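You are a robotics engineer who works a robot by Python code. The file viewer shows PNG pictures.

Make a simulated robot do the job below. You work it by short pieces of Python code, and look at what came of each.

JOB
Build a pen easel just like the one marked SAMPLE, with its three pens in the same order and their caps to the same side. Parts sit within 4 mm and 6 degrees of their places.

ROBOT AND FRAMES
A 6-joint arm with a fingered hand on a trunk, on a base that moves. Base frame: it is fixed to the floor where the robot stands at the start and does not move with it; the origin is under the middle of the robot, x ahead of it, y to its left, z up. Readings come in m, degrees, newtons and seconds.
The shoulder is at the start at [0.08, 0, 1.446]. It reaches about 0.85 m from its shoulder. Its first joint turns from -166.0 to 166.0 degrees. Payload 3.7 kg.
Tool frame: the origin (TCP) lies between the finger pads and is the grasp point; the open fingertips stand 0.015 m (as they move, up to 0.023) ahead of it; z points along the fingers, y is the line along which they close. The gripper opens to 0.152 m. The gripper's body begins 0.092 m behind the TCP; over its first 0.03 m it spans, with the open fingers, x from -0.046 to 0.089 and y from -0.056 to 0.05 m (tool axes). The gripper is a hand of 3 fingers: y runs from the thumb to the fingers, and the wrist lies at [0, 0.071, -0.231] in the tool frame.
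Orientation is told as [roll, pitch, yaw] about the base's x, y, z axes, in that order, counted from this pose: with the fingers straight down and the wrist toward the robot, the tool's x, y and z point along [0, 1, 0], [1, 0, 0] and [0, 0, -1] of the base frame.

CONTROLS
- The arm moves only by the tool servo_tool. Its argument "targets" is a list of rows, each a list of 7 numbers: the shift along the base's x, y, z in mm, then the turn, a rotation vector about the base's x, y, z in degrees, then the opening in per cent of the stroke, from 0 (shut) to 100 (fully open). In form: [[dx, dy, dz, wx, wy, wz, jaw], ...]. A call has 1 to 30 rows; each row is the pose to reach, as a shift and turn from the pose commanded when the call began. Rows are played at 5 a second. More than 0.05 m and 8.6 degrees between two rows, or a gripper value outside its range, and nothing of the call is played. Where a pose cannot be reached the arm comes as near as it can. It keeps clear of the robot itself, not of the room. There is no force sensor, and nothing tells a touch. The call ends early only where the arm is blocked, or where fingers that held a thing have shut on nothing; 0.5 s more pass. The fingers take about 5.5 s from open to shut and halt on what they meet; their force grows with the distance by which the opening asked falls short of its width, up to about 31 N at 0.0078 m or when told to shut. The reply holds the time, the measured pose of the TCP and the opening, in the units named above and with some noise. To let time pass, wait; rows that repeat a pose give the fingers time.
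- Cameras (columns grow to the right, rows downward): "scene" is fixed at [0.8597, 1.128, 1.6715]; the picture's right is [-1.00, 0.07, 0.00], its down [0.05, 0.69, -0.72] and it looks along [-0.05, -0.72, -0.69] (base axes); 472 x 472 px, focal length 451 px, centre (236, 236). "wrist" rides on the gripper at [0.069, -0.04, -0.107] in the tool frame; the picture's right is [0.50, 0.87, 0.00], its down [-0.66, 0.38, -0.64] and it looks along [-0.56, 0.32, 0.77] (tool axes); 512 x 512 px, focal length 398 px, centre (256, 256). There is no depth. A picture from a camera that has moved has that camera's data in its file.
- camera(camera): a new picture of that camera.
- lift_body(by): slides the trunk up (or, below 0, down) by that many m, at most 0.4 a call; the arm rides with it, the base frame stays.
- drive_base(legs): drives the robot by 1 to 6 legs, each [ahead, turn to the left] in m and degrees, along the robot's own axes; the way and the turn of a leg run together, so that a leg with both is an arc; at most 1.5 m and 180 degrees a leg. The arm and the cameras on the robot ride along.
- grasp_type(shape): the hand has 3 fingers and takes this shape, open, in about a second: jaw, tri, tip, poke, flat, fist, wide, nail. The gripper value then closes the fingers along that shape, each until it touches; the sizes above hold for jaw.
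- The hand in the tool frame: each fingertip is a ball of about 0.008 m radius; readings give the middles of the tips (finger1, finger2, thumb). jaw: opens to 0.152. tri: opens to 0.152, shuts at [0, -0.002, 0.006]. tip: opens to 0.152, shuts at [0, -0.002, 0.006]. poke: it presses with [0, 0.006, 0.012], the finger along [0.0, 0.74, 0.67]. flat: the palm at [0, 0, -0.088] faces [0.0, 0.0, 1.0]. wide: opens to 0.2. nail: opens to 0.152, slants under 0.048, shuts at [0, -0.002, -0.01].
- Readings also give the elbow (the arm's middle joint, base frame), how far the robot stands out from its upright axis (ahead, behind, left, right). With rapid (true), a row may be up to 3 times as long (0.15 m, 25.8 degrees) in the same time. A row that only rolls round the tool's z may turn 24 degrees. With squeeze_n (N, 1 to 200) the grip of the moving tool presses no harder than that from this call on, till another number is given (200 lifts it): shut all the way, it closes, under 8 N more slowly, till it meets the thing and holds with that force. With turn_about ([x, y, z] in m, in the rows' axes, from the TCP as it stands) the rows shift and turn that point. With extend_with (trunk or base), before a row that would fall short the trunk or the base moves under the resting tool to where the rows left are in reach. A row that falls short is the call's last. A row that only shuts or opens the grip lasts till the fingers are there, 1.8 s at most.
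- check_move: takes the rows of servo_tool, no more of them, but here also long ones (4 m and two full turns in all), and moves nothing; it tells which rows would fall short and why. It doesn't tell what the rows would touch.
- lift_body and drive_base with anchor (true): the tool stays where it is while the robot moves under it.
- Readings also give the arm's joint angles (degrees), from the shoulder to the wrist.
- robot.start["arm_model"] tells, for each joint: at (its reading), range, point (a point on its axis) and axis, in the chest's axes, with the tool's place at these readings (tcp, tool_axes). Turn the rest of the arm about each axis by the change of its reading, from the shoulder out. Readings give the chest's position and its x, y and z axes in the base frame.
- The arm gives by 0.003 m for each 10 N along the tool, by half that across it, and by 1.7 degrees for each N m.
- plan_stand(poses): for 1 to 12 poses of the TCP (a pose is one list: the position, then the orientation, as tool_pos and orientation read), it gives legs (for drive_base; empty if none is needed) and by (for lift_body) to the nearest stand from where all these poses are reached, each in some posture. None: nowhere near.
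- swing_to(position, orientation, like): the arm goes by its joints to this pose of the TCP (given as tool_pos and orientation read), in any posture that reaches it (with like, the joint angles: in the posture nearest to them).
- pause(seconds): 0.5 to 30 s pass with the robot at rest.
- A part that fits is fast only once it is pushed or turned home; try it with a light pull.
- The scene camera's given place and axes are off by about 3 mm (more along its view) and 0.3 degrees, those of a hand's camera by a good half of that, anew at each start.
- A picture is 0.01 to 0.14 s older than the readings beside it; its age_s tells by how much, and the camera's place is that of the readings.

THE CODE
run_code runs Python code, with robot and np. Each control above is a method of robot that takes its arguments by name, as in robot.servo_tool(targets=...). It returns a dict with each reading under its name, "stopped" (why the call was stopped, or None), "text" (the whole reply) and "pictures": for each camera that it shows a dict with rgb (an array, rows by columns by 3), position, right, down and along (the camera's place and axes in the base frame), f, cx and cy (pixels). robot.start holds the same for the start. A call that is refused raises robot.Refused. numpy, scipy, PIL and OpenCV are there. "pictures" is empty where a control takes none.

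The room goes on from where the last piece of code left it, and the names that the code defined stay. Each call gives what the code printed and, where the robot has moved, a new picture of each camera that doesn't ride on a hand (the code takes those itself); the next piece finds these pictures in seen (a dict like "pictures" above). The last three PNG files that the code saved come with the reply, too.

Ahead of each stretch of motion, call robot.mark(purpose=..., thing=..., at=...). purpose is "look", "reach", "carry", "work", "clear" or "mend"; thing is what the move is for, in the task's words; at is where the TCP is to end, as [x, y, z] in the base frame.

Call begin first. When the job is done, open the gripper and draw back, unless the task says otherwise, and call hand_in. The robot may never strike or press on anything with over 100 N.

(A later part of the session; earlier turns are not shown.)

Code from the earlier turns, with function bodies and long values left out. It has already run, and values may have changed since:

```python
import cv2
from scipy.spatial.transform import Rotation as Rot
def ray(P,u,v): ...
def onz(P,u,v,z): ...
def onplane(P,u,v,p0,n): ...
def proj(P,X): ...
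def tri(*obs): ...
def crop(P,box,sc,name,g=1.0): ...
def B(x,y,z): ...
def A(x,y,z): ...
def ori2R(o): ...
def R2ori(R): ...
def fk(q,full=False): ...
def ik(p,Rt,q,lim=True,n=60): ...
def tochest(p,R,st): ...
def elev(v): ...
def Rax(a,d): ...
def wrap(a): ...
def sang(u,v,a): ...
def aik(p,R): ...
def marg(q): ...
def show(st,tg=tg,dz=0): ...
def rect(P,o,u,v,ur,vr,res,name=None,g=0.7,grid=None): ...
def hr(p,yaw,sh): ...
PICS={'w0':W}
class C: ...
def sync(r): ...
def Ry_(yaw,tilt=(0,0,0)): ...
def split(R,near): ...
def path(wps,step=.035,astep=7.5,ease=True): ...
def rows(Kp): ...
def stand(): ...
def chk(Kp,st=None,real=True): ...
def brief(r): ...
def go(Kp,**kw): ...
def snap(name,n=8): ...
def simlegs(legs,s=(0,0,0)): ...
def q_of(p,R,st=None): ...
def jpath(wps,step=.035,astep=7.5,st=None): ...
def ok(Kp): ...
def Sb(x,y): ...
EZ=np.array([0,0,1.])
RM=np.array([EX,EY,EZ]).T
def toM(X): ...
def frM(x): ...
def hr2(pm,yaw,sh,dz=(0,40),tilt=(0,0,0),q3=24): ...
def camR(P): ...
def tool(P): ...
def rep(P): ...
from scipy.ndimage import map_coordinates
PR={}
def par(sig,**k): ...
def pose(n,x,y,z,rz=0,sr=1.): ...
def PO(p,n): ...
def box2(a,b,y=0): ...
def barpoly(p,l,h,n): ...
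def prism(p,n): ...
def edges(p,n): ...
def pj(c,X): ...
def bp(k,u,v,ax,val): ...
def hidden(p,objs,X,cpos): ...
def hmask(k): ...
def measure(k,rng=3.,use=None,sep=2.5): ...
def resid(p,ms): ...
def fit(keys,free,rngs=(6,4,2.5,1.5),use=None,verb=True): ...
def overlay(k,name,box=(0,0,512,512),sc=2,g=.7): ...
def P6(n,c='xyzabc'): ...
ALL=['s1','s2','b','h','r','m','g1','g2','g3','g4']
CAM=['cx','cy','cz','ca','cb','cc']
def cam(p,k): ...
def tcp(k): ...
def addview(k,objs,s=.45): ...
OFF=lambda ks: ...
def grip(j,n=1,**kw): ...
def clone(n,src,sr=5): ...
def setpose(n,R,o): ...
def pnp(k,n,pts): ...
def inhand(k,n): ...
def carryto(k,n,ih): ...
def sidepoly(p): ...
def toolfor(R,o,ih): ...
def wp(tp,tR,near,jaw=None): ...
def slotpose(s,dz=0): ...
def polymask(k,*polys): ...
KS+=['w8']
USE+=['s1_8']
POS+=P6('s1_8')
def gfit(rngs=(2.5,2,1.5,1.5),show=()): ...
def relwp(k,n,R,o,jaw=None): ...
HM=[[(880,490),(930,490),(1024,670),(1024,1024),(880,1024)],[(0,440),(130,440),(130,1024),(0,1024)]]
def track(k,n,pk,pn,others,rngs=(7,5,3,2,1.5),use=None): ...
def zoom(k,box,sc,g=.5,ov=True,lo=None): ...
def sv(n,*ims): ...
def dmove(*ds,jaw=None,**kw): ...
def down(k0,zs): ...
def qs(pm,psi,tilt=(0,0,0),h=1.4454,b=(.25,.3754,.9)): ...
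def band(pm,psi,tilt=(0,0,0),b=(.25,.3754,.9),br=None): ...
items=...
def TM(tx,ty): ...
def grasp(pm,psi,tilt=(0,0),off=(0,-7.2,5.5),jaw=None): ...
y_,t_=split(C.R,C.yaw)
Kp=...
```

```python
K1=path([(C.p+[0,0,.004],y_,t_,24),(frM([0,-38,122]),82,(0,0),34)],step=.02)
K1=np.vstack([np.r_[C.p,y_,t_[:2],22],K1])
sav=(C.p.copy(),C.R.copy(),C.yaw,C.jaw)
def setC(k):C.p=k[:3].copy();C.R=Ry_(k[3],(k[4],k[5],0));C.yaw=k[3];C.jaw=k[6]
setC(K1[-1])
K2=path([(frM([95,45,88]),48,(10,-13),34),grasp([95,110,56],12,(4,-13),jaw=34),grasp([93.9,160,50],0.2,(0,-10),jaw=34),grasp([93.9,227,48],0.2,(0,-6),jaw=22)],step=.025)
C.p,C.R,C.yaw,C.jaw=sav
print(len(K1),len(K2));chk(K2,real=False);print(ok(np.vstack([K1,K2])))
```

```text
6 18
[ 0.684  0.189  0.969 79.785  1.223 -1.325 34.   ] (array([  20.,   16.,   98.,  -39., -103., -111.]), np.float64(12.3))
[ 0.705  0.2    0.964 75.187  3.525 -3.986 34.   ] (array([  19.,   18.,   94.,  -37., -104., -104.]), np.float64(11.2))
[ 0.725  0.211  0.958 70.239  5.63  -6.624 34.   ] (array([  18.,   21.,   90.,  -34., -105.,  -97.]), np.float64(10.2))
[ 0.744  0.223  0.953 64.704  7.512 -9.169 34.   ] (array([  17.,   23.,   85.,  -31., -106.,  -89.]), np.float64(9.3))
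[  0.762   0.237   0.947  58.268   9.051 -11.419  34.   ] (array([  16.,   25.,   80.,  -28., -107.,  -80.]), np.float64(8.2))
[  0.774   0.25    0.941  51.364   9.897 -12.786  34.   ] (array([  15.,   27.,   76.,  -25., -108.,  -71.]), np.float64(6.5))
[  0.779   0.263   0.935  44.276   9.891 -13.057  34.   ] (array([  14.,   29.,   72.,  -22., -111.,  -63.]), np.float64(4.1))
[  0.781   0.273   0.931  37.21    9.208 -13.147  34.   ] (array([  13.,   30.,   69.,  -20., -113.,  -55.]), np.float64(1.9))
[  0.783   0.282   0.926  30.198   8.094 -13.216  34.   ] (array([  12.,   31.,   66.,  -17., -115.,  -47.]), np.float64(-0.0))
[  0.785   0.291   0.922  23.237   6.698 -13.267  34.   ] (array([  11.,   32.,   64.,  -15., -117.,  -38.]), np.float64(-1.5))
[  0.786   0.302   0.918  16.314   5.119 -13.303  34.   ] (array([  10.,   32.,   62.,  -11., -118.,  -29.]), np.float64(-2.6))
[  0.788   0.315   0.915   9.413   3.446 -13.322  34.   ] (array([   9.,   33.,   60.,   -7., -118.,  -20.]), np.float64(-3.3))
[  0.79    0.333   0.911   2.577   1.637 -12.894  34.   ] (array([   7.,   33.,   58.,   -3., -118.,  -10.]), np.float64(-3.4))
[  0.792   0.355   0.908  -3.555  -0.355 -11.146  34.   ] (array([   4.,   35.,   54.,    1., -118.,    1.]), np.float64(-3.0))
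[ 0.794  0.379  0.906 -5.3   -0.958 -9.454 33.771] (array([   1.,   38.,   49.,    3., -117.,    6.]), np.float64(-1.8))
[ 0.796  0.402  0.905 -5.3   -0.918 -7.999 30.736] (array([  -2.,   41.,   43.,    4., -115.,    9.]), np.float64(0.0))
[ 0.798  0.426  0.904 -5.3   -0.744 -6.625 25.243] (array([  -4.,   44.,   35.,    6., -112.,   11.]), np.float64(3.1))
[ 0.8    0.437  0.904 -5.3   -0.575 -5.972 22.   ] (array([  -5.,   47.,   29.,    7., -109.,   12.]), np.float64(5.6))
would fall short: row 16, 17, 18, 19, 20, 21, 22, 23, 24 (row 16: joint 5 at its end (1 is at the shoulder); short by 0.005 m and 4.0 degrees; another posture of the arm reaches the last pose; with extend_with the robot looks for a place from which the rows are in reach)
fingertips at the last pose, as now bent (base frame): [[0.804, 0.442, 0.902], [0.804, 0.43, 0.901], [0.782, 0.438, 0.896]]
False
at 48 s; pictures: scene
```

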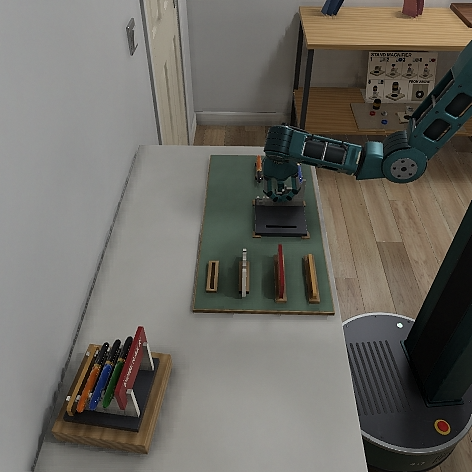

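```python
setC(K1[-1])
K2=path([(frM([98,45,84]),48,(9,-8),34),grasp([99,105,52],12,(4,-6.5),jaw=34),grasp([93.9,160,47],0.2,(0,-5.5),jaw=34),grasp([93.9,227,47],0.2,(0,-5.5),jaw=24)],step=.025)
C.p,C.R,C.yaw,C.jaw=sav
chk(K2[5:],real=False)
if ok(np.vstack([K1,K2])):
    go(K1);P=snap('w18');rep(P)
    clone('sA','s1_16');addview('w18',['sA']+ALL[1:]);polymask('w18',*HM)
    fit(['w18'],P6('sA')+OFF(['w18']),(7,5,3,2,1.5),USE+['sA']);overlay('w18','c.png')
```

```text
[ 0.776  0.25   0.937 51.585  8.896 -7.891 34.   ] (array([  14.,   31.,   68.,  -27., -109.,  -71.]), np.float64(6.0))
[ 0.782  0.262  0.931 44.401  8.924 -7.987 34.   ] (array([  13.,   33.,   63.,  -24., -111.,  -63.]), np.float64(4.0))
[ 0.785  0.272  0.926 37.231  8.422 -7.9   34.   ] (array([  12.,   35.,   58.,  -22., -113.,  -54.]), np.float64(2.4))
[ 0.788  0.28   0.921 30.092  7.592 -7.75  34.   ] (array([  12.,   37.,   53.,  -19., -114.,  -46.]), np.float64(1.3))
[ 0.79   0.288  0.917 22.985  6.528 -7.547 34.   ] (array([  11.,   39.,   48.,  -15., -114.,  -37.]), np.float64(0.7))
[ 0.792  0.298  0.913 15.911  5.278 -7.292 34.   ] (array([  10.,   41.,   44.,  -12., -115.,  -28.]), np.float64(0.4))
[ 0.793  0.311  0.91   8.868  3.869 -6.977 34.   ] (array([   9.,   42.,   41.,   -8., -115.,  -19.]), np.float64(0.4))
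[ 0.793  0.33   0.906  1.935  2.071 -6.442 34.   ] (array([   7.,   43.,   38.,   -3., -115.,   -9.]), np.float64(0.4))
[ 0.793  0.354  0.904 -3.705  0.085 -5.71  34.   ] (array([   4.,   43.,   36.,    1., -114.,    1.]), np.float64(1.0))
[ 0.794  0.378  0.903 -5.3   -0.527 -5.475 33.84 ] (array([   1.,   44.,   36.,    3., -114.,    5.]), np.float64(1.4))
[ 0.795  0.402  0.903 -5.3   -0.527 -5.475 31.315] (array([  -1.,   45.,   34.,    5., -112.,    8.]), np.float64(2.5))
[ 0.798  0.425  0.903 -5.3   -0.527 -5.475 26.702] (array([  -4.,   47.,   29.,    6., -110.,   11.]), np.float64(5.2))
[ 0.8    0.437  0.903 -5.3   -0.527 -5.475 24.   ] (array([  -5.,   49.,   25.,    7., -108.,   12.]), np.float64(7.4))
t 50.2 stop None pos [0.6745, 0.1816, 0.973] ori [0.0, 0.0, 82.0] gap 0.0506 q [20.6, 15.2, 0.0, 99.5, -40.1, -101.8, -114.6] chest [0.2505, 0.3743, 1.4465]
  tips [[0.0287, 0.0173, 0.0053], [-0.0289, 0.0168, 0.0071], [0.0003, -0.0343, 0.0062]]
  err mm [ 0.1421 -1.5749  1.    ]
tool M [  0.3357 -39.0371 123.0982] yaw 81.88 tilt [-0.0554 -0.0208] err [ 0.3357 -1.0371  1.0982]
{'w18': (699, 0.12)}
sAx=-0.64(0.25) sAy=-45.93(0.10) sAz=18.89(0.36) sAa=-0.32(0.10) sAb=0.03(0.12) sAc=0.76(0.07) w18X=-0.26(0.15) w18Y=-0.33(0.09) w18Z=0.57(0.17) w18A=0.05(0.04) w18B=-0.03(0.04) w18C=-0.02(0.03)
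at 50 s; pictures: scene, c.png
```

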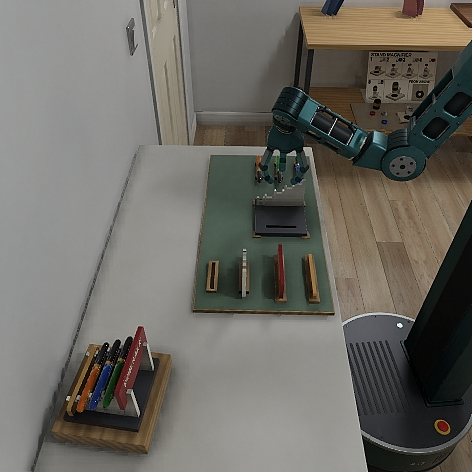

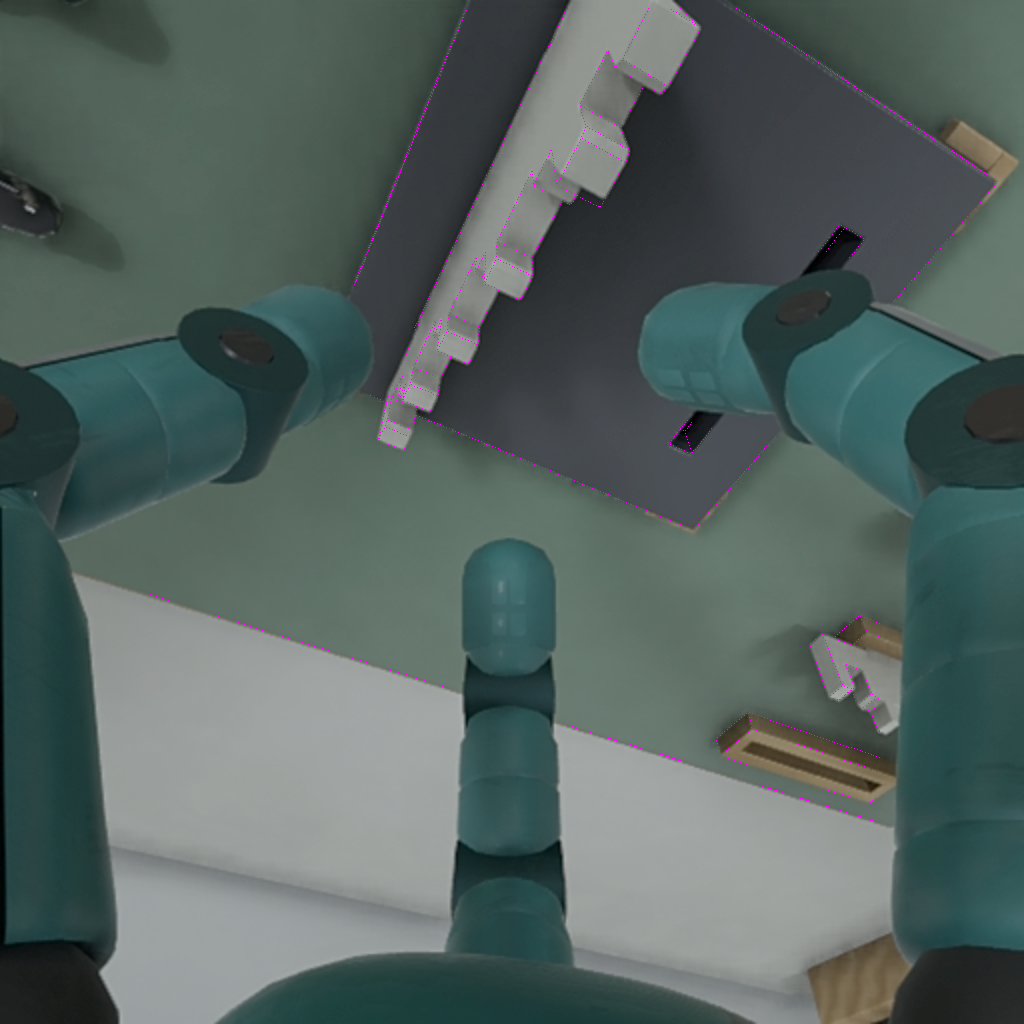

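```python
robot.mark(purpose='reach',thing='second side panel of the easel',at=K2[-1,:3].tolist())
go(K2,squeeze_n=8);P=snap('w19');rep(P)
addview('w19',['sA']+ALL[1:]);polymask('w19',*HM)
fit(['w19'],OFF(['w19']),(9,7,5,3,2,1.5),USE+['sA']);overlay('w19','c.png');print(tcp('w19')[0],toM(C.p))
```

```text
t 54.5 stop None pos [0.7995, 0.4378, 0.9054] ori [-0.1, -5.6, -5.3] gap 0.0372 q [-5.3, 47.8, 0.0, 27.1, 6.9, -108.6, 11.9] chest [0.2507, 0.3743, 1.4465]
  tips [[0.0209, 0.0116, 0.0053], [-0.0211, 0.0127, 0.0049], [-0.0004, -0.0259, 0.0055]]
  err mm [-0.3362  0.4563  2.2352]
tool M [ 99.5066 228.0163  55.081 ] yaw -5.22 tilt [-0.5013 -5.5459] err [-1.033   0.9912  1.9163]
{'w19': (766, 0.19)}
w19X=-0.95(0.02) w19Y=-0.33(0.03) w19Z=-0.38(0.04) w19A=-0.09(0.02) w19B=-0.06(0.02) w19C=0.03(0.02)
[ 98.8793 227.3997  54.8639] [100.5397 227.0251  53.1648]
at 55 s; pictures: scene, c.png
```

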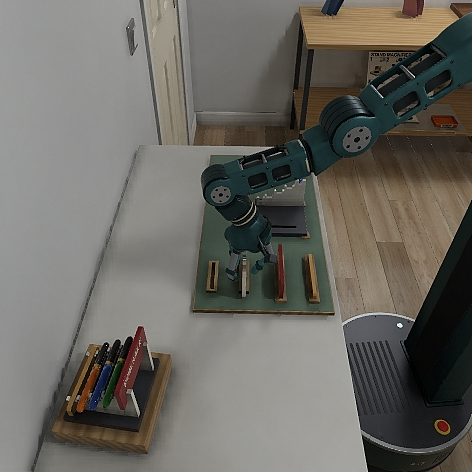

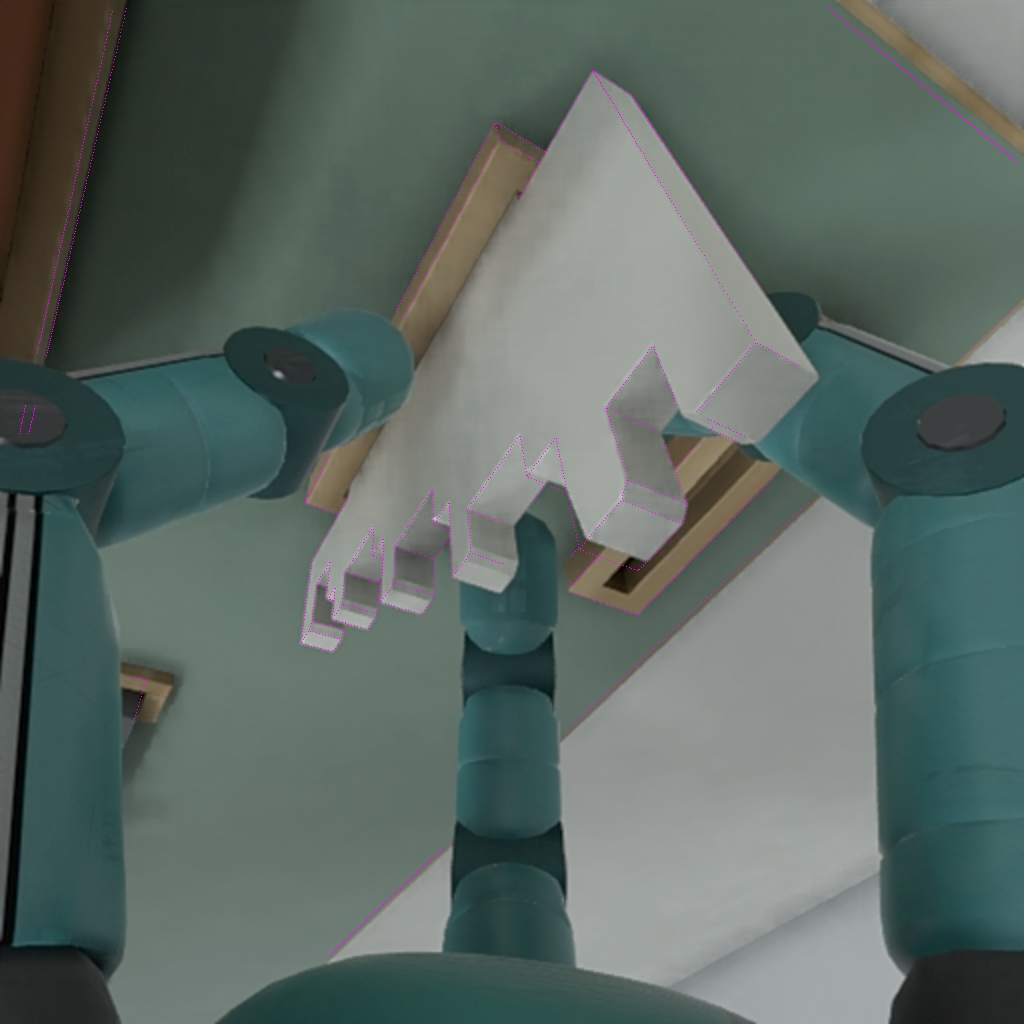

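```python
grip(0,squeeze_n=7)
OTH=['sA']+ALL[2:]
track('w20','s2_20','w19','s2',OTH);overlay('w20','c.png')
```

```text
t 57.1 stop None pos [0.8006, 0.4379, 0.9051] ori [-0.1, -5.6, -5.3] gap 0.0068 q [-5.2, 48.1, 0.0, 26.6, 6.9, -108.4, 11.8] chest [0.2507, 0.3746, 1.4465]
  tips [[0.0077, 0.0039, 0.0058], [-0.0072, 0.004, 0.0063], [0.0003, -0.0155, 0.0073]]
  err mm [0.7638 0.5563 1.9352]
{'w20': (728, 0.2)}
s2_20x=94.42(0.05) s2_20y=213.80(0.07) s2_20z=16.40(0.12) s2_20a=0.36(0.06) s2_20b=-1.49(0.06) s2_20c=-89.82(0.05) w20X=-1.60(0.06) w20Y=-0.17(0.07) w20Z=0.04(0.11) w20A=-0.03(0.06) w20B=-0.10(0.05) w20C=0.05(0.04)
tcp [ 99.2792 227.5514  54.6667] cmd [100.5397 227.0251  53.1648]
at 57 s; pictures: scene, c.png
```

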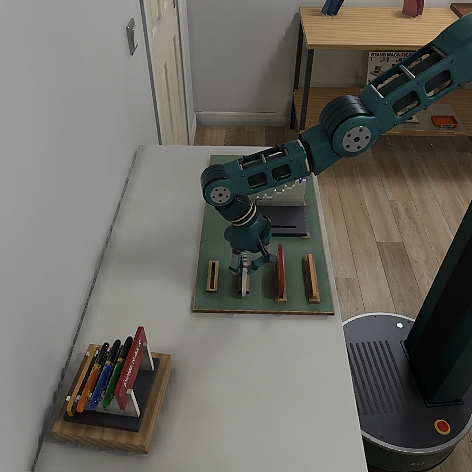

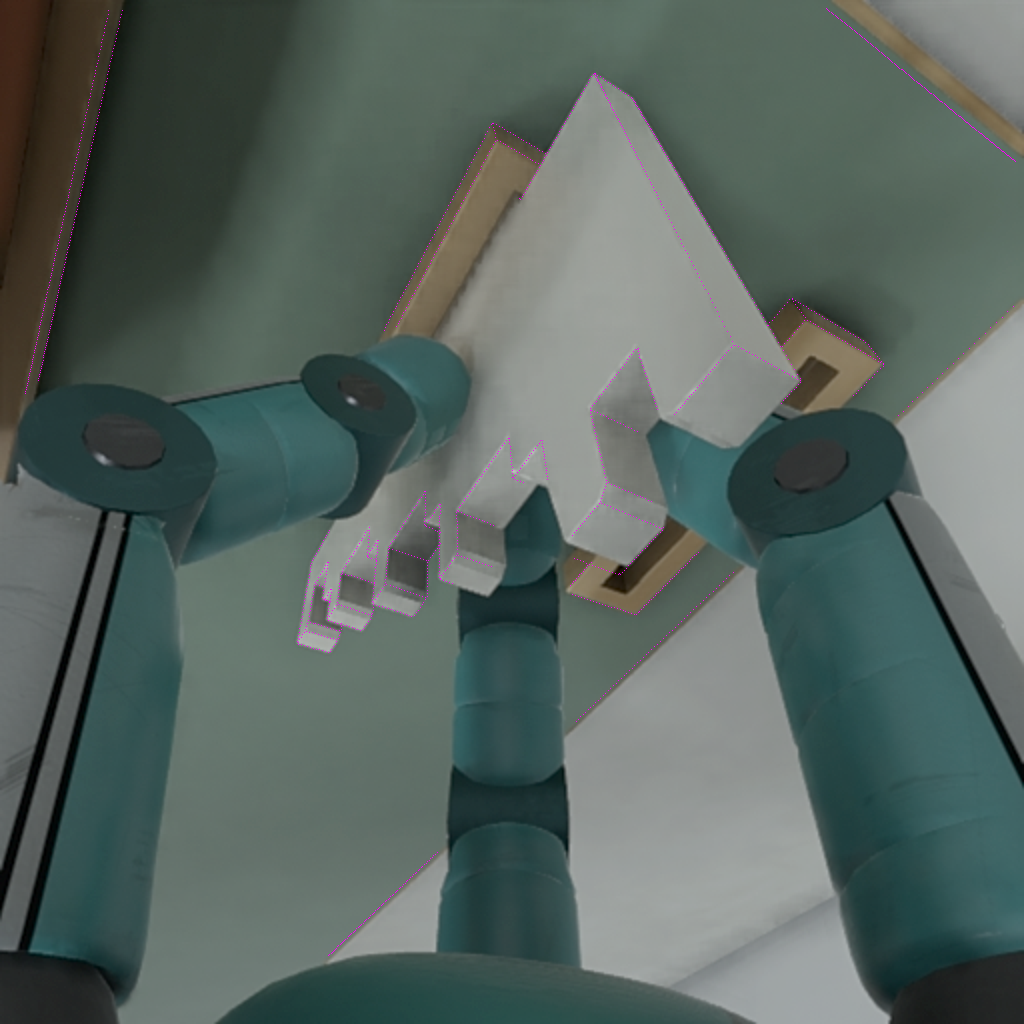

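```python
robot.mark(purpose='carry',thing='second side panel of the easel',at=frM([-14,50,57]).tolist())
def lift(by,**kw):
    r=robot.lift_body(by=by,**kw);C.r=r
    if not kw.get('anchor'):C.p=C.p+[0,0,by]
    brief(r);print('  err mm',(np.array(r['tool_pos'])-C.p)*1000,r['trunk travel left (down, up)'])
lift(.027)
track('w21','s2_21','w20','s2_20',OTH,rngs=(14,10,7,5,3,2,1.5));overlay('w21','c.png')
```

```text
t 58.1 stop None pos [0.8001, 0.4367, 0.9325] ori [-0.1, -5.6, -5.3] gap 0.0071 q [-5.1, 48.6, 0.0, 25.4, 6.8, -107.7, 11.6] chest [0.2508, 0.3756, 1.4733]
  tips [[0.0056, 0.004, 0.0046], [-0.0057, 0.0043, 0.0048], [0.0003, -0.0155, 0.0073]]
  err mm [ 0.2638 -0.6437  2.3352] [-0.834, 0.006]
{'w21': (394, 0.2)}
s2_21x=96.80(0.08) s2_21y=213.29(0.14) s2_21z=44.33(0.23) s2_21a=-0.05(0.10) s2_21b=-3.44(0.08) s2_21c=-90.55(0.08) w21X=-0.77(0.08) w21Y=-0.20(0.08) w21Z=-0.60(0.18) w21A=-0.01(0.06) w21B=-0.02(0.06) w21C=0.00(0.04)
tcp [100.0659 226.4524  81.0385] cmd [100.5397 227.0251  80.1648]
at 58 s; pictures: scene, c.png
```

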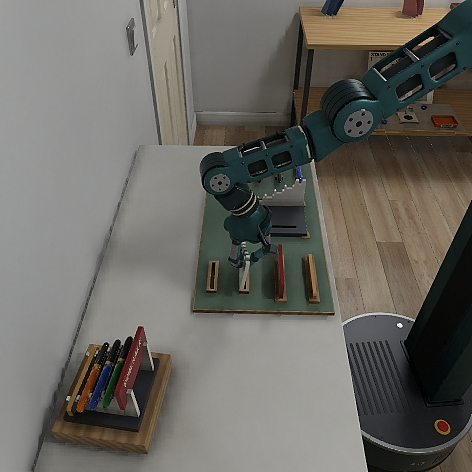

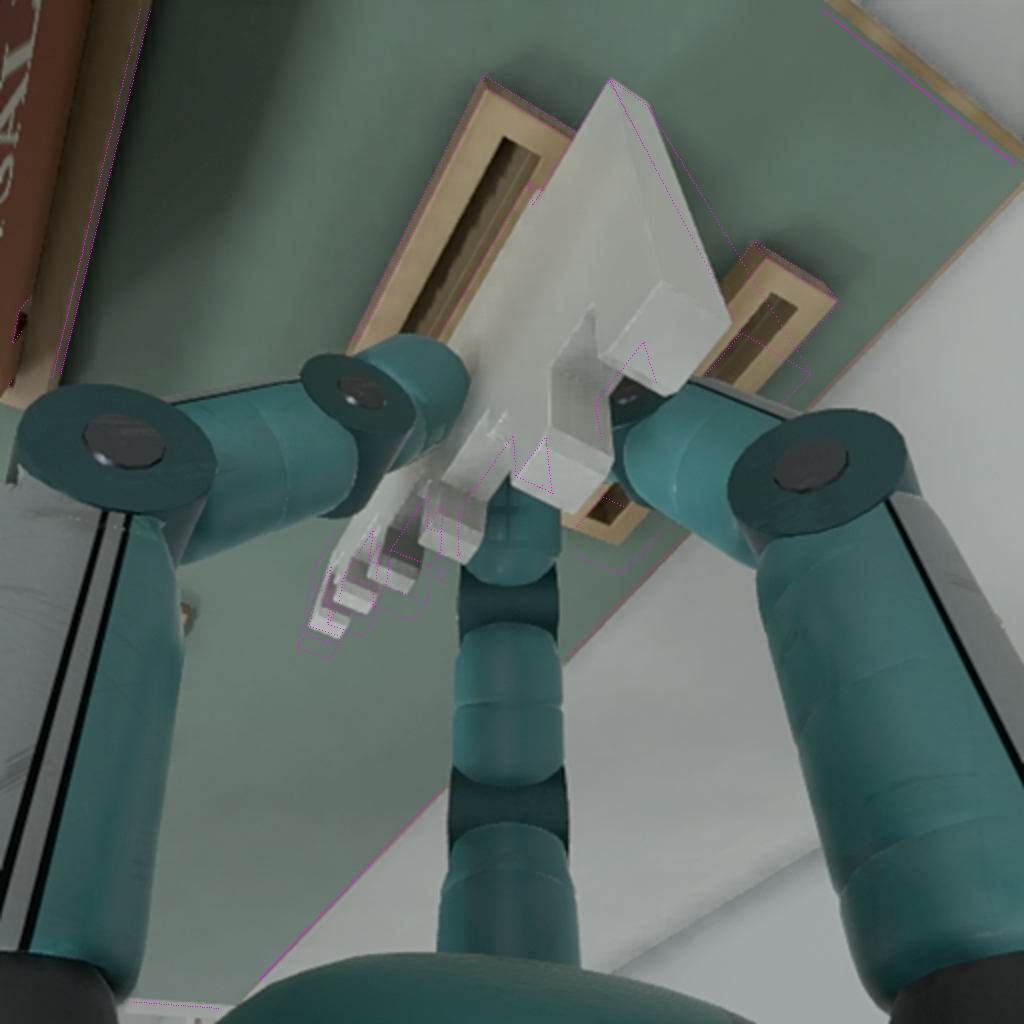

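```python
from scipy.optimize import minimize
def coarse(k,n,piv=(0,-6,6)):
    c=cam(PR,k);E=edges(PR,n);X=[]
    for e in E:
        l=np.linalg.norm(np.diff(pj(c,e),axis=0));m=int(min(l,200)/5)+1;X.append(e[0]+((np.arange(m)+.5)/m)[:,None]*(e[1]-e[0]))
    X=np.concatenate(X);X=X[~hidden(PR,[n],X,c[0])]
    x=np.clip(pj(c,X),0,511).astype(int);X=X[(hmask(k)[x[:,1],x[:,0]]==0)&(x>2).all(1)&(x<509).all(1)]
    ed=cv2.Canny(PICS[k]['rgb'],40,90);dt=np.minimum(cv2.distanceTransform(255-ed,cv2.DIST_L2,5),7)
    tp,tR=tcp(k);pv=tp+tR@piv
    def T(v):return tR@Rot.from_rotvec(v[:3],degrees=True).as_matrix()@tR.T,tR@v[3:]
    def sc(v):
        R,t=T(v);x=pj(c,(X-pv)@R.T+pv+t)-.5;return map_coordinates(dt,[x[:,1],x[:,0]],order=1,mode='nearest').mean()+.01*(v[2:]**2).sum()
    cs=[np.array([a,b,0,0,0,z]) for a in np.arange(-12,12.1,1) for b in np.arange(-8,8.1,1) for z in(-1.5,0,1.5,3)]
    cs.sort(key=sc);best=min((minimize(sc,v,method='Powell',options=dict(xtol=.05,ftol=1e-3)) for v in cs[:6]),key=lambda s:s.fun)
    print('coarse',best.x.round(2),round(best.fun,2));R,t=T(best.x);R0_,o=PO(PR,n);setpose(n,R@R0_,R@(o-pv)+pv+t)
def track(k,n,pk,pn,others,new=True):
    if new:snap(k,6)
    addview(k,[n]+others,.7);carryto(k,n,inhand(pk,pn));polymask(k,*HM);coarse(k,n)
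    fit([k],P6(n)+OFF([k]),(6,4,3,2,1.5),[o for o in others if o!='m']+[n]);print('tcp',tcp(k)[0],'cmd',toM(C.p))
track('w21','s2_21','w20','s2_20',OTH,False);overlay('w21','c.png')
```

```text
coarse [-7.02  0.14 -0.35  0.28  0.17  4.6 ] 1.42
{'w21': (720, 0.18)}
s2_21x=99.78(0.06) s2_21y=213.09(0.08) s2_21z=38.72(0.15) s2_21a=0.64(0.06) s2_21b=-8.51(0.06) s2_21c=-89.61(0.06) w21X=-0.91(0.07) w21Y=-0.11(0.08) w21Z=-0.06(0.13) w21A=-0.01(0.06) w21B=-0.09(0.05) w21C=0.02(0.04)
tcp [ 99.9252 226.5411  81.5838] cmd [100.5397 227.0251  80.1648]
at 58 s; pictures: c.png
```

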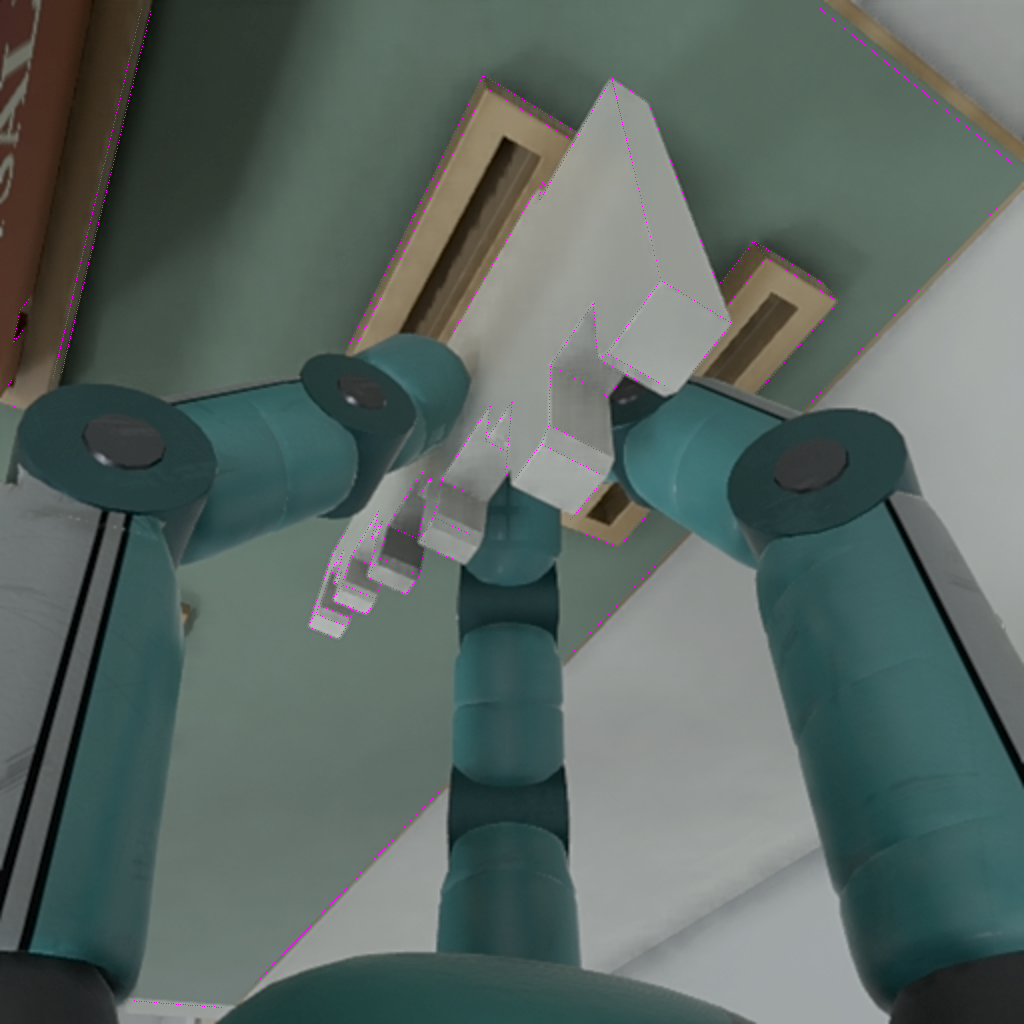

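```python
def setstand(x,y,h):
    global stand
    stand=lambda:[x,y,h,C.r['chest position'][2]]
setstand(.25,.3754,.9)
ih=inhand('w21','s2_21');tp,tR=toolfor(*slotpose(1,23),ih);w_=wp(tp-[0,0,.8],tR,85);print(tp,w_)
Kp=path([(frM([108,150,81]),12,(5,-5)),(frM([80,80,88]),48,(4,-3)),w_],step=.025,astep=7)
chk(Kp[::2],real=False)
if ok(Kp):
    robot.mark(purpose='carry',thing='second side panel of the easel',at=frM(tp-[0,0,23]).tolist())
    go(Kp,squeeze_n=11);track('w22','s2_22','w21','s2_21',OTH);overlay('w22','c.png');print(slotpose(1)[1])
```

```text
[-14.5284  50.4593  83.9912] (array([0.6684, 0.2726, 0.9332]), np.float64(84.57122193455439), array([-2.9524, -0.2812]), None)
[ 0.8    0.425  0.93  -3.162  0.535 -5.441  0.   ] (array([  -4.,   48.,   25.,    5., -108.,    8.]), np.float64(7.0))
[ 0.8    0.376  0.931  7.088  4.447 -5.166  0.   ] (array([   2.,   48.,   27.,   -2., -109.,  -10.]), np.float64(5.9))
[ 0.797  0.338  0.932 20.653  4.921 -4.628  0.   ] (array([   5.,   45.,   33.,  -12., -110.,  -26.]), np.float64(4.9))
[ 0.784  0.311  0.936 34.272  4.567 -3.863  0.   ] (array([   6.,   39.,   47.,  -22., -112.,  -43.]), np.float64(2.6))
[ 0.765  0.293  0.938 47.879  4.006 -3.008  0.   ] (array([   7.,   32.,   59.,  -29., -111.,  -60.]), np.float64(3.6))
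[ 0.739  0.282  0.937 61.399  2.481 -2.092  0.   ] (array([   6.,   24.,   72.,  -36., -108.,  -75.]), np.float64(6.6))
[ 0.702  0.275  0.936 74.706 -0.353 -1.087  0.   ] (array([   6.,   15.,   85.,  -41., -104.,  -88.]), np.float64(11.2))
[ 0.668  0.273  0.933 84.571 -2.952 -0.281  0.   ] (array([   5.,    8.,   94.,  -44., -100.,  -97.]), np.float64(15.5))
t 61.6 stop None pos [0.6682, 0.2719, 0.9358] ori [-0.5, 2.9, 84.8] gap 0.0072 q [4.7, 7.8, 0.0, 94.7, -43.7, -99.8, -97.2] chest [0.2506, 0.3756, 1.4733]
  tips [[0.004, 0.0024, 0.0042], [-0.0049, 0.0028, 0.005], [-0.0001, -0.0167, 0.0069]]
  err mm [-0.1748 -0.7195  2.6088]
coarse [-1.65 -0.42 -0.08  0.01 -0.82 -0.86] 1.32
{'w22': (931, 0.22)}
s2_22x=-0.63(0.08) s2_22y=44.73(0.06) s2_22z=45.20(0.11) s2_22a=1.64(0.05) s2_22b=-0.38(0.04) s2_22c=0.56(0.04) w22X=-0.47(0.07) w22Y=0.63(0.07) w22Z=0.49(0.08) w22A=-0.00(0.04) w22B=-0.05(0.03) w22C=0.15(0.02)
tcp [-14.784   50.8764  86.4563] cmd [-14.5284  50.4593  83.1912]
[-0.6271 43.926  18.7696]
at 62 s; pictures: scene, c.png
```

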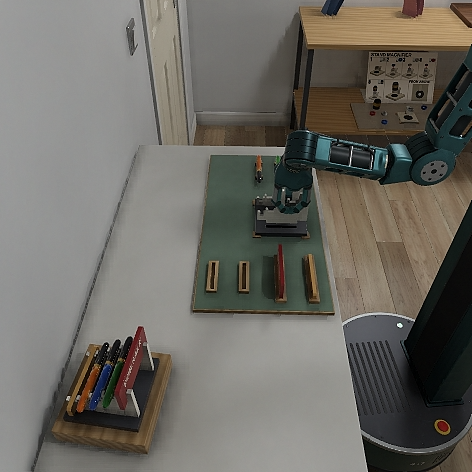

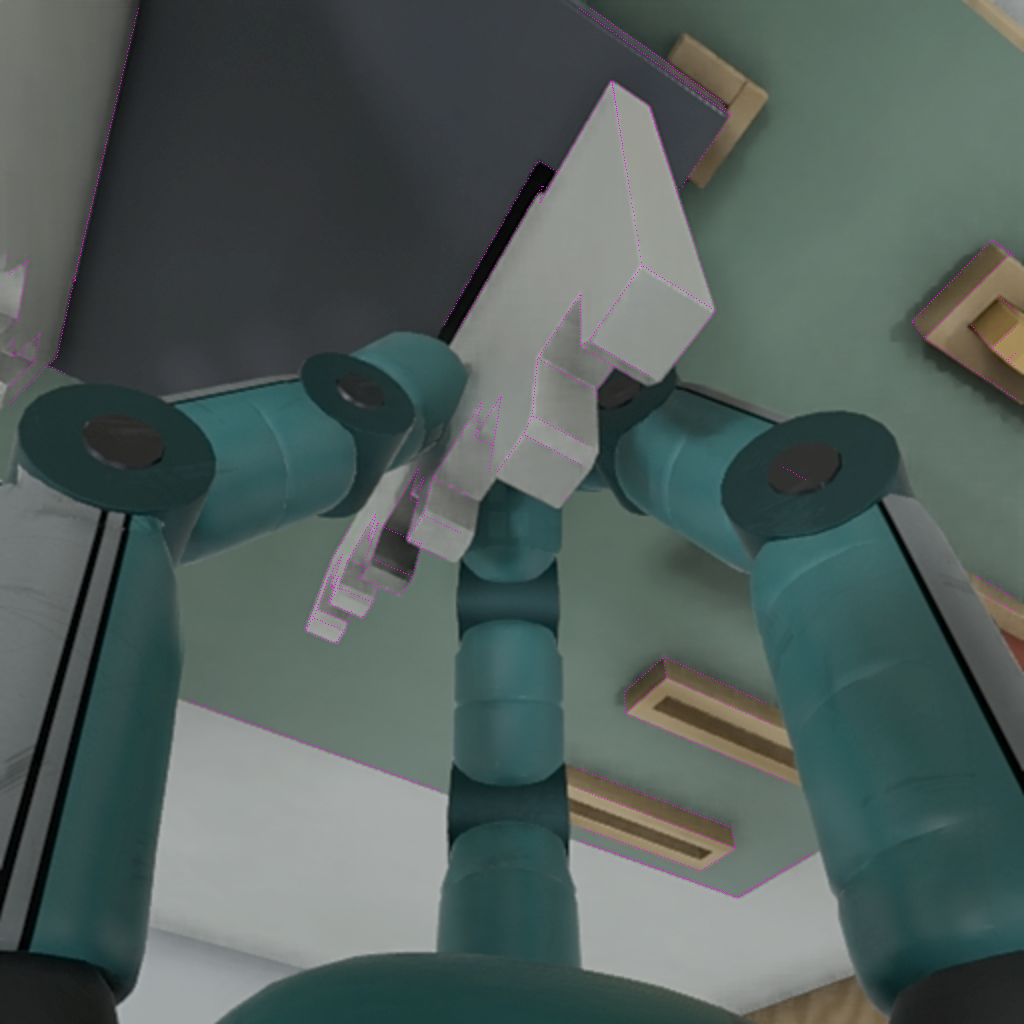

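```python
PR['tabd']=9.7
KS+=['w16','w18','w19','w21','w22'];USE+=['s1_16','sA','s2_21','s2_22'];POS+=P6('s1_16')+P6('sA')+P6('s2_21')+P6('s2_22')
for k in KS[1:]:polymask(k,*HM) if k not in('w1','w2','w3','w4') else None
CAM+=['ck','cf']
gfit((3,2.5,2,1.5,1.5),show=P6('s2_22')+P6('b')+P6('sA')+P6('s1_16')+['bw','bl','sl','sw','sp','bt','t','L','H','tab','mz']);print(PR['ck'])
print(slotpose(-1)[1],slotpose(1)[1])
for k in('w14','w15'):fit([k],P6('s1_'+k[1:])+OFF([k]),(3,2,1.5),USE+['s1_'+k[1:]])
sv('a.png',zoom('w22',(215,60,315,180),8,.8,1,(0,160)))
```

```text
{'w1': (664, 0.11), 'w2': (973, 0.15), 'w3': (718, 0.16), 'w4': (665, 0.16), 'w5': (845, 0.17), 'w6': (1085, 0.2), 'w7': (987, 0.18), 'w8': (617, 0.17), 'w16': (660, 0.12), 'w18': (689, 0.12), 'w19': (791, 0.16), 'w21': (740, 0.13), 'w22': (946, 0.15)}
cx=-1.46 cy=1.45 cz=-1.39 ca=0.19 cb=0.00 cc=0.04 ck=-0.00 cf=0.17 s2_22x=-0.56 s2_22y=44.44 s2_22z=45.42 s2_22a=1.56 s2_22b=-0.42 s2_22c=0.54 bx=0.05 by=-1.08 bz=18.49 ba=0.00 bb=0.00 bc=0.23 sAx=-0.44 sAy=-46.15 sAz=19.07 sAa=-0.26 sAb=0.03 sAc=0.70 s1_16x=0.48 s1_16y=-45.99 s1_16z=18.63 s1_16a=-1.17 s1_16b=-0.13 s1_16c=0.65 bw=67.62 bl=69.61 sl=40.41 sw=4.39 sp=44.98 bt=13.07 t=7.74 L=63.83 H=85.89 tab=40.01 mz=5.45
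-0.00017195567627730591
[  0.2295 -46.053   18.4858] [-0.1313 43.8988 18.4858]
{'w14': (615, 0.17)}
s1_14x=0.19(0.08) s1_14y=-45.35(0.10) s1_14z=29.70(0.17) s1_14a=-2.99(0.06) s1_14b=-0.97(0.06) s1_14c=0.58(0.04) w14X=0.45(0.07) w14Y=0.74(0.10) w14Z=0.65(0.15) w14A=0.05(0.05) w14B=-0.05(0.05) w14C=-0.02(0.03)
{'w15': (606, 0.15)}
s1_15x=-0.08(0.08) s1_15y=-45.40(0.07) s1_15z=25.00(0.14) s1_15a=-3.70(0.06) s1_15b=-1.17(0.06) s1_15c=0.52(0.04) w15X=0.13(0.07) w15Y=-0.13(0.07) w15Z=-0.16(0.13) w15A=0.05(0.05) w15B=-0.05(0.05) w15C=-0.04(0.03)
at 62 s; pictures: a.png
```

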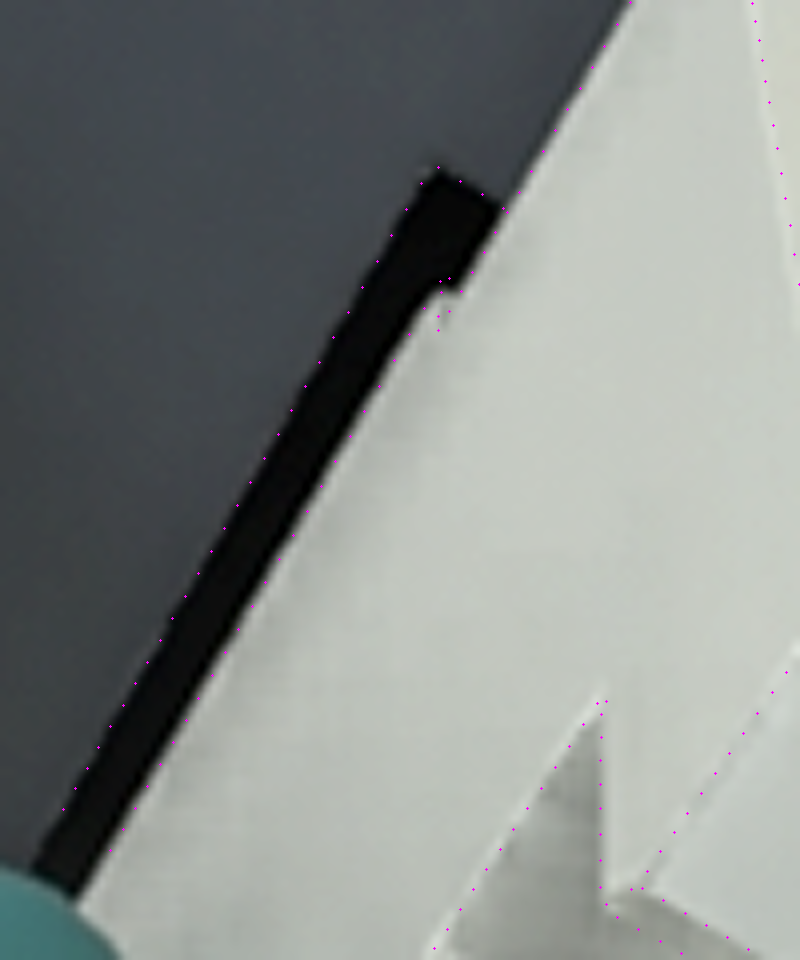

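```python
w_=relwp('w22','s2_22',Rax(EZ,.35),np.array([-.1,44.1,30.6]));print(toM(w_[0]),w_)
go(path([w_],step=.006));track('w23','s2_23','w22','s2_22',OTH)
sv('a.png',zoom('w23',(215,60,315,180),8,.8,1,(0,160)))
```

```text
[-13.7419  51.2855  68.2772] (array([0.6692, 0.2734, 0.9183]), np.float64(84.40218210591388), array([-4.4607,  0.3021]), None)
t 62.7 stop None pos [0.6693, 0.2741, 0.9205] ori [-0.1, 4.6, 84.8] gap 0.0072 q [3.4, 8.2, 0.0, 90.1, -45.0, -98.0, -93.7] chest [0.2506, 0.3756, 1.4733]
  tips [[0.004, 0.0024, 0.0042], [-0.0049, 0.0028, 0.005], [-0.0001, -0.0167, 0.0069]]
  err mm [0.0632 0.7335 2.2228]
coarse [-0.05 -0.01 -0.02  0.01 -0.01 -0.03] 1.1
{'w23': (865, 0.14)}
s2_23x=-0.21(0.07) s2_23y=44.55(0.06) s2_23z=29.00(0.10) s2_23a=-0.02(0.05) s2_23b=0.10(0.04) s2_23c=0.36(0.04) w23X=-0.42(0.06) w23Y=-0.01(0.07) w23Z=0.35(0.06) w23A=-0.04(0.04) w23B=0.02(0.03) w23C=-0.00(0.02)
tcp [-14.005   52.4244  70.0341] cmd [-13.7419  51.2855  68.2772]
at 63 s; pictures: scene, a.png
```

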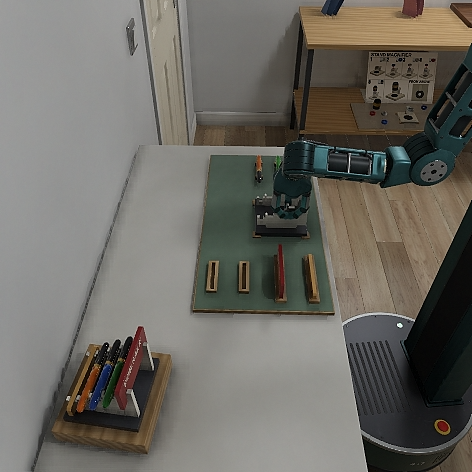

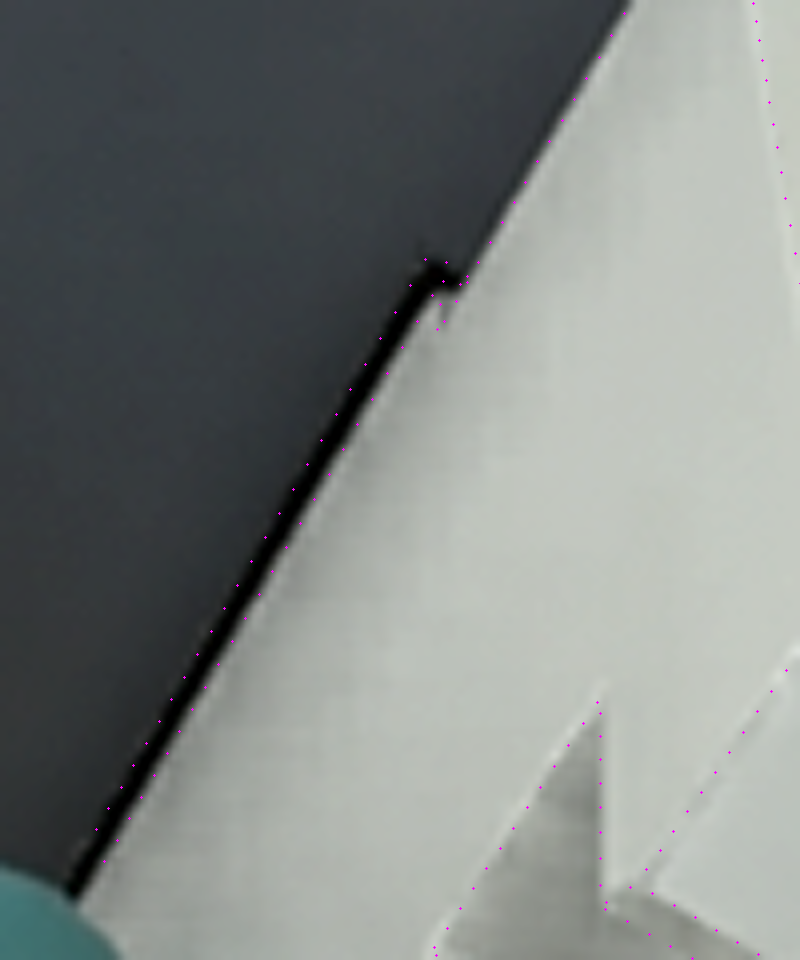

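```python
dmove((-.05,-.55,0),(-.05,-.55,-1.2),(-.05,-.55,-3.5))
track('w24','s2_24','w23','s2_23',OTH)
sv('a.png',zoom('w24',(215,60,315,180),8,.8,1,(0,160)))
```

```text
t 63.6 stop None pos [0.6684, 0.2722, 0.9172] ori [-0.2, 4.5, 84.6] gap 0.0072 q [3.6, 8.2, 0.0, 89.8, -44.9, -97.6, -93.5] chest [0.2498, 0.3762, 1.4732]
  tips [[0.004, 0.0024, 0.0042], [-0.0049, 0.0028, 0.005], [-0.0001, -0.0167, 0.0069]]
  err mm [-0.7343 -0.6238  2.4228]
coarse [-0.35  0.04 -0.06  0.03 -0.09 -0.53] 1.03
{'w24': (805, 0.14)}
s2_24x=0.23(0.08) s2_24y=43.83(0.07) s2_24z=28.79(0.10) s2_24a=0.44(0.06) s2_24b=-0.06(0.04) s2_24c=0.33(0.05) w24X=0.36(0.07) w24Y=0.89(0.09) w24Z=1.68(0.07) w24A=-0.02(0.04) w24B=0.02(0.03) w24C=0.02(0.03)
tcp [-13.6381  51.4958  69.2589] cmd [-13.7919  50.7355  64.7772]
at 64 s; pictures: scene, a.png
```

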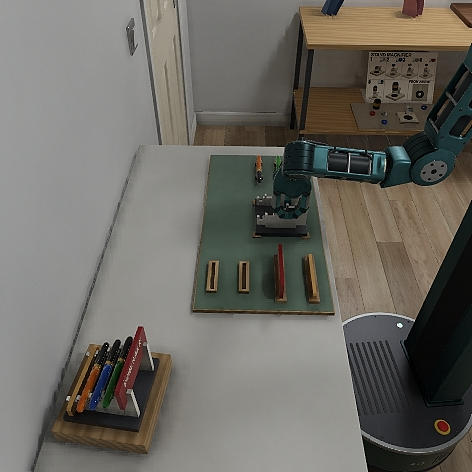

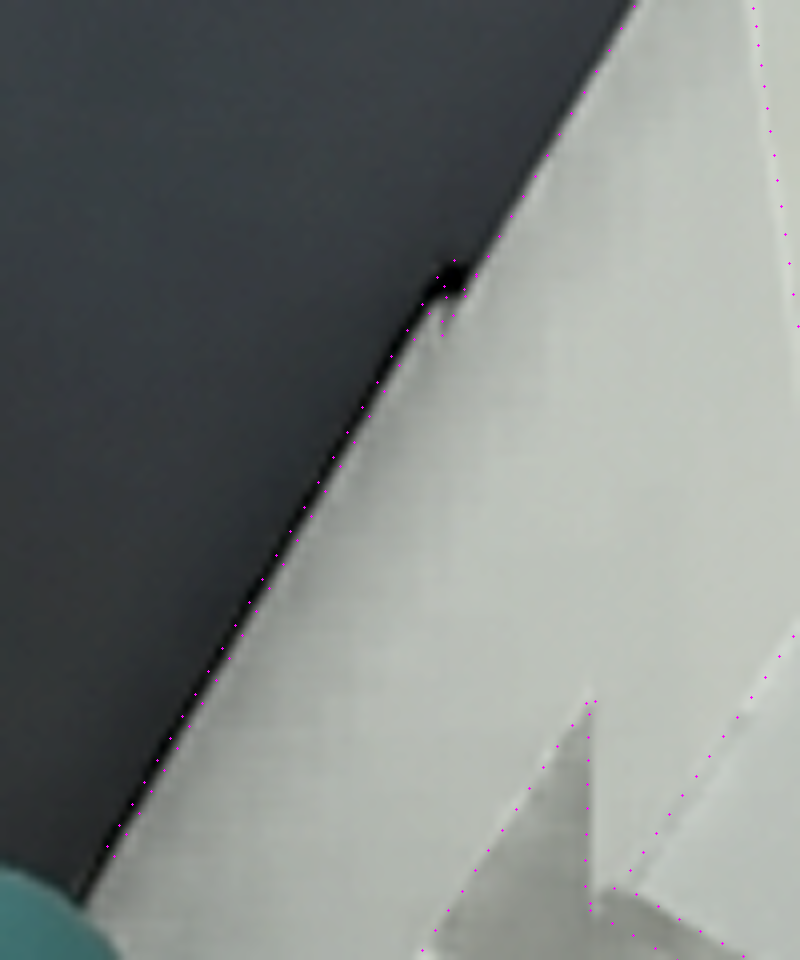

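```python
robot.mark(purpose='mend',thing='second side panel of the easel',at=frM([-14.6,51,66]).tolist())
dmove((-.4,0,2.8),(-.95,0,3.0),(-.95,0,1.8),(-.95,0,-.3))
track('w25','s2_25','w24','s2_24',OTH)
sv('a.png',zoom('w25',(215,60,315,180),8,.8,1,(0,160)))
```

```text
t 65.3 stop None pos [0.6673, 0.2723, 0.9157] ori [-0.1, 4.4, 84.8] gap 0.0071 q [3.6, 7.9, 0.0, 89.7, -44.8, -97.3, -93.3] chest [0.2513, 0.3754, 1.4727]
  tips [[0.004, 0.0024, 0.0042], [-0.0049, 0.0028, 0.005], [-0.0001, -0.0167, 0.0069]]
  err mm [-0.8887 -0.6149  1.2228]
coarse [ 0.34 -0.21 -0.08  0.    0.07  0.38] 1.08
{'w25': (821, 0.13)}
s2_25x=-0.54(0.07) s2_25y=43.67(0.07) s2_25z=25.35(0.10) s2_25a=0.10(0.06) s2_25b=-0.13(0.04) s2_25c=0.49(0.04) w25X=0.49(0.05) w25Y=0.37(0.08) w25Z=0.93(0.07) w25A=0.01(0.04) w25B=-0.00(0.03) w25C=-0.05(0.02)
tcp [-14.4404  51.4607  66.1956] cmd [-14.7419  50.7355  64.4772]
at 65 s; pictures: scene, a.png
```

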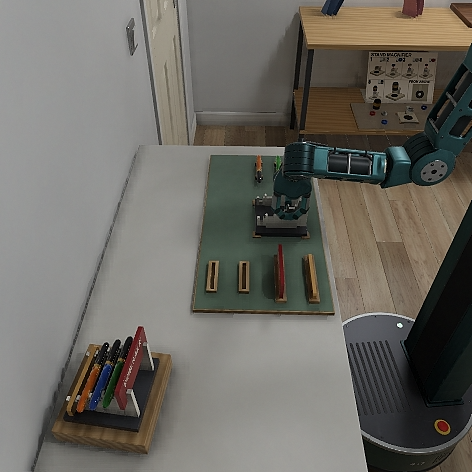

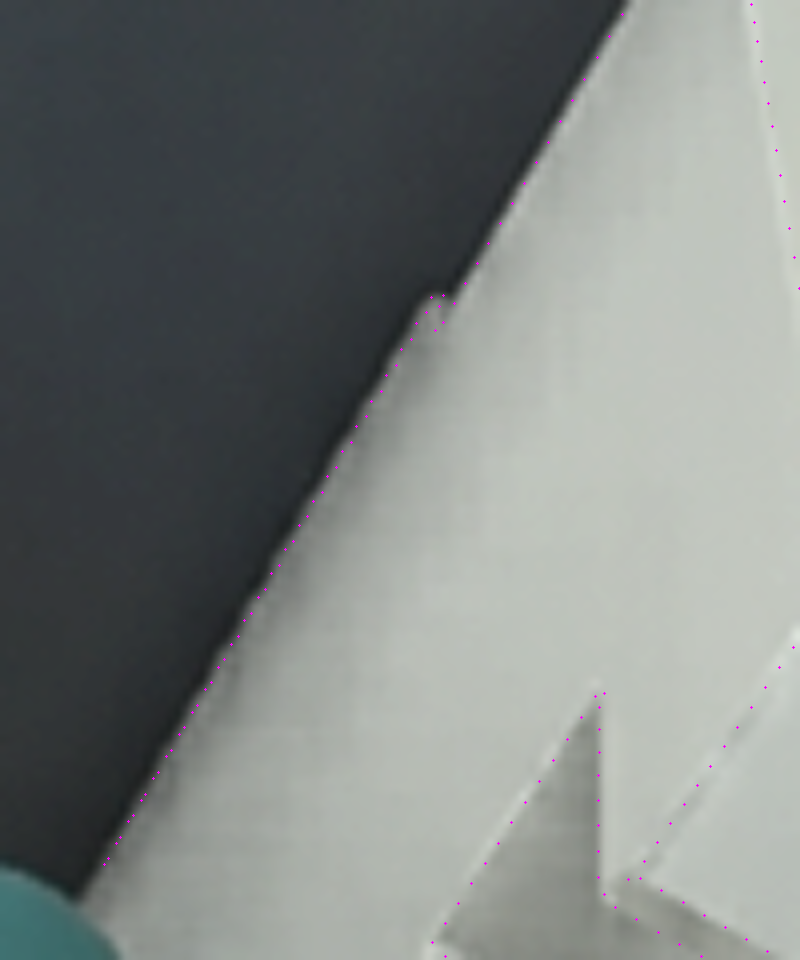

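```python
robot.mark(purpose='work',thing='second side panel of the easel',at=frM([-14.6,51,58]).tolist())
dmove((0,.1,-3),(0,.1,-6),(0,.1,-8),(0,.1,-9.5))
track('w26','s2_26','w25','s2_25',OTH)
overlay('w26','c.png')
```

```text
t 66.4 stop None pos [0.6686, 0.273, 0.9097] ori [-0.3, 4.5, 84.7] gap 0.0072 q [3.6, 8.0, 0.0, 88.0, -44.8, -96.0, -92.0] chest [0.2491, 0.3751, 1.4744]
  tips [[0.004, 0.0024, 0.0042], [-0.0049, 0.0028, 0.005], [-0.0001, -0.0167, 0.0069]]
  err mm [ 0.4017 -0.0144  4.7228]
coarse [ 0.09  0.24 -0.   -0.14  0.02 -0.34] 1.07
{'w26': (843, 0.15)}
s2_26x=-0.92(0.07) s2_26y=43.54(0.06) s2_26z=18.99(0.10) s2_26a=-0.20(0.05) s2_26b=-0.10(0.04) s2_26c=0.44(0.04) w26X=-0.34(0.05) w26Y=0.15(0.07) w26Z=0.27(0.07) w26A=-0.01(0.04) w26B=-0.02(0.03) w26C=-0.07(0.02)
tcp [-14.8786  51.5513  59.4076] cmd [-14.7419  50.8355  54.9772]
at 66 s; pictures: scene, c.png
```

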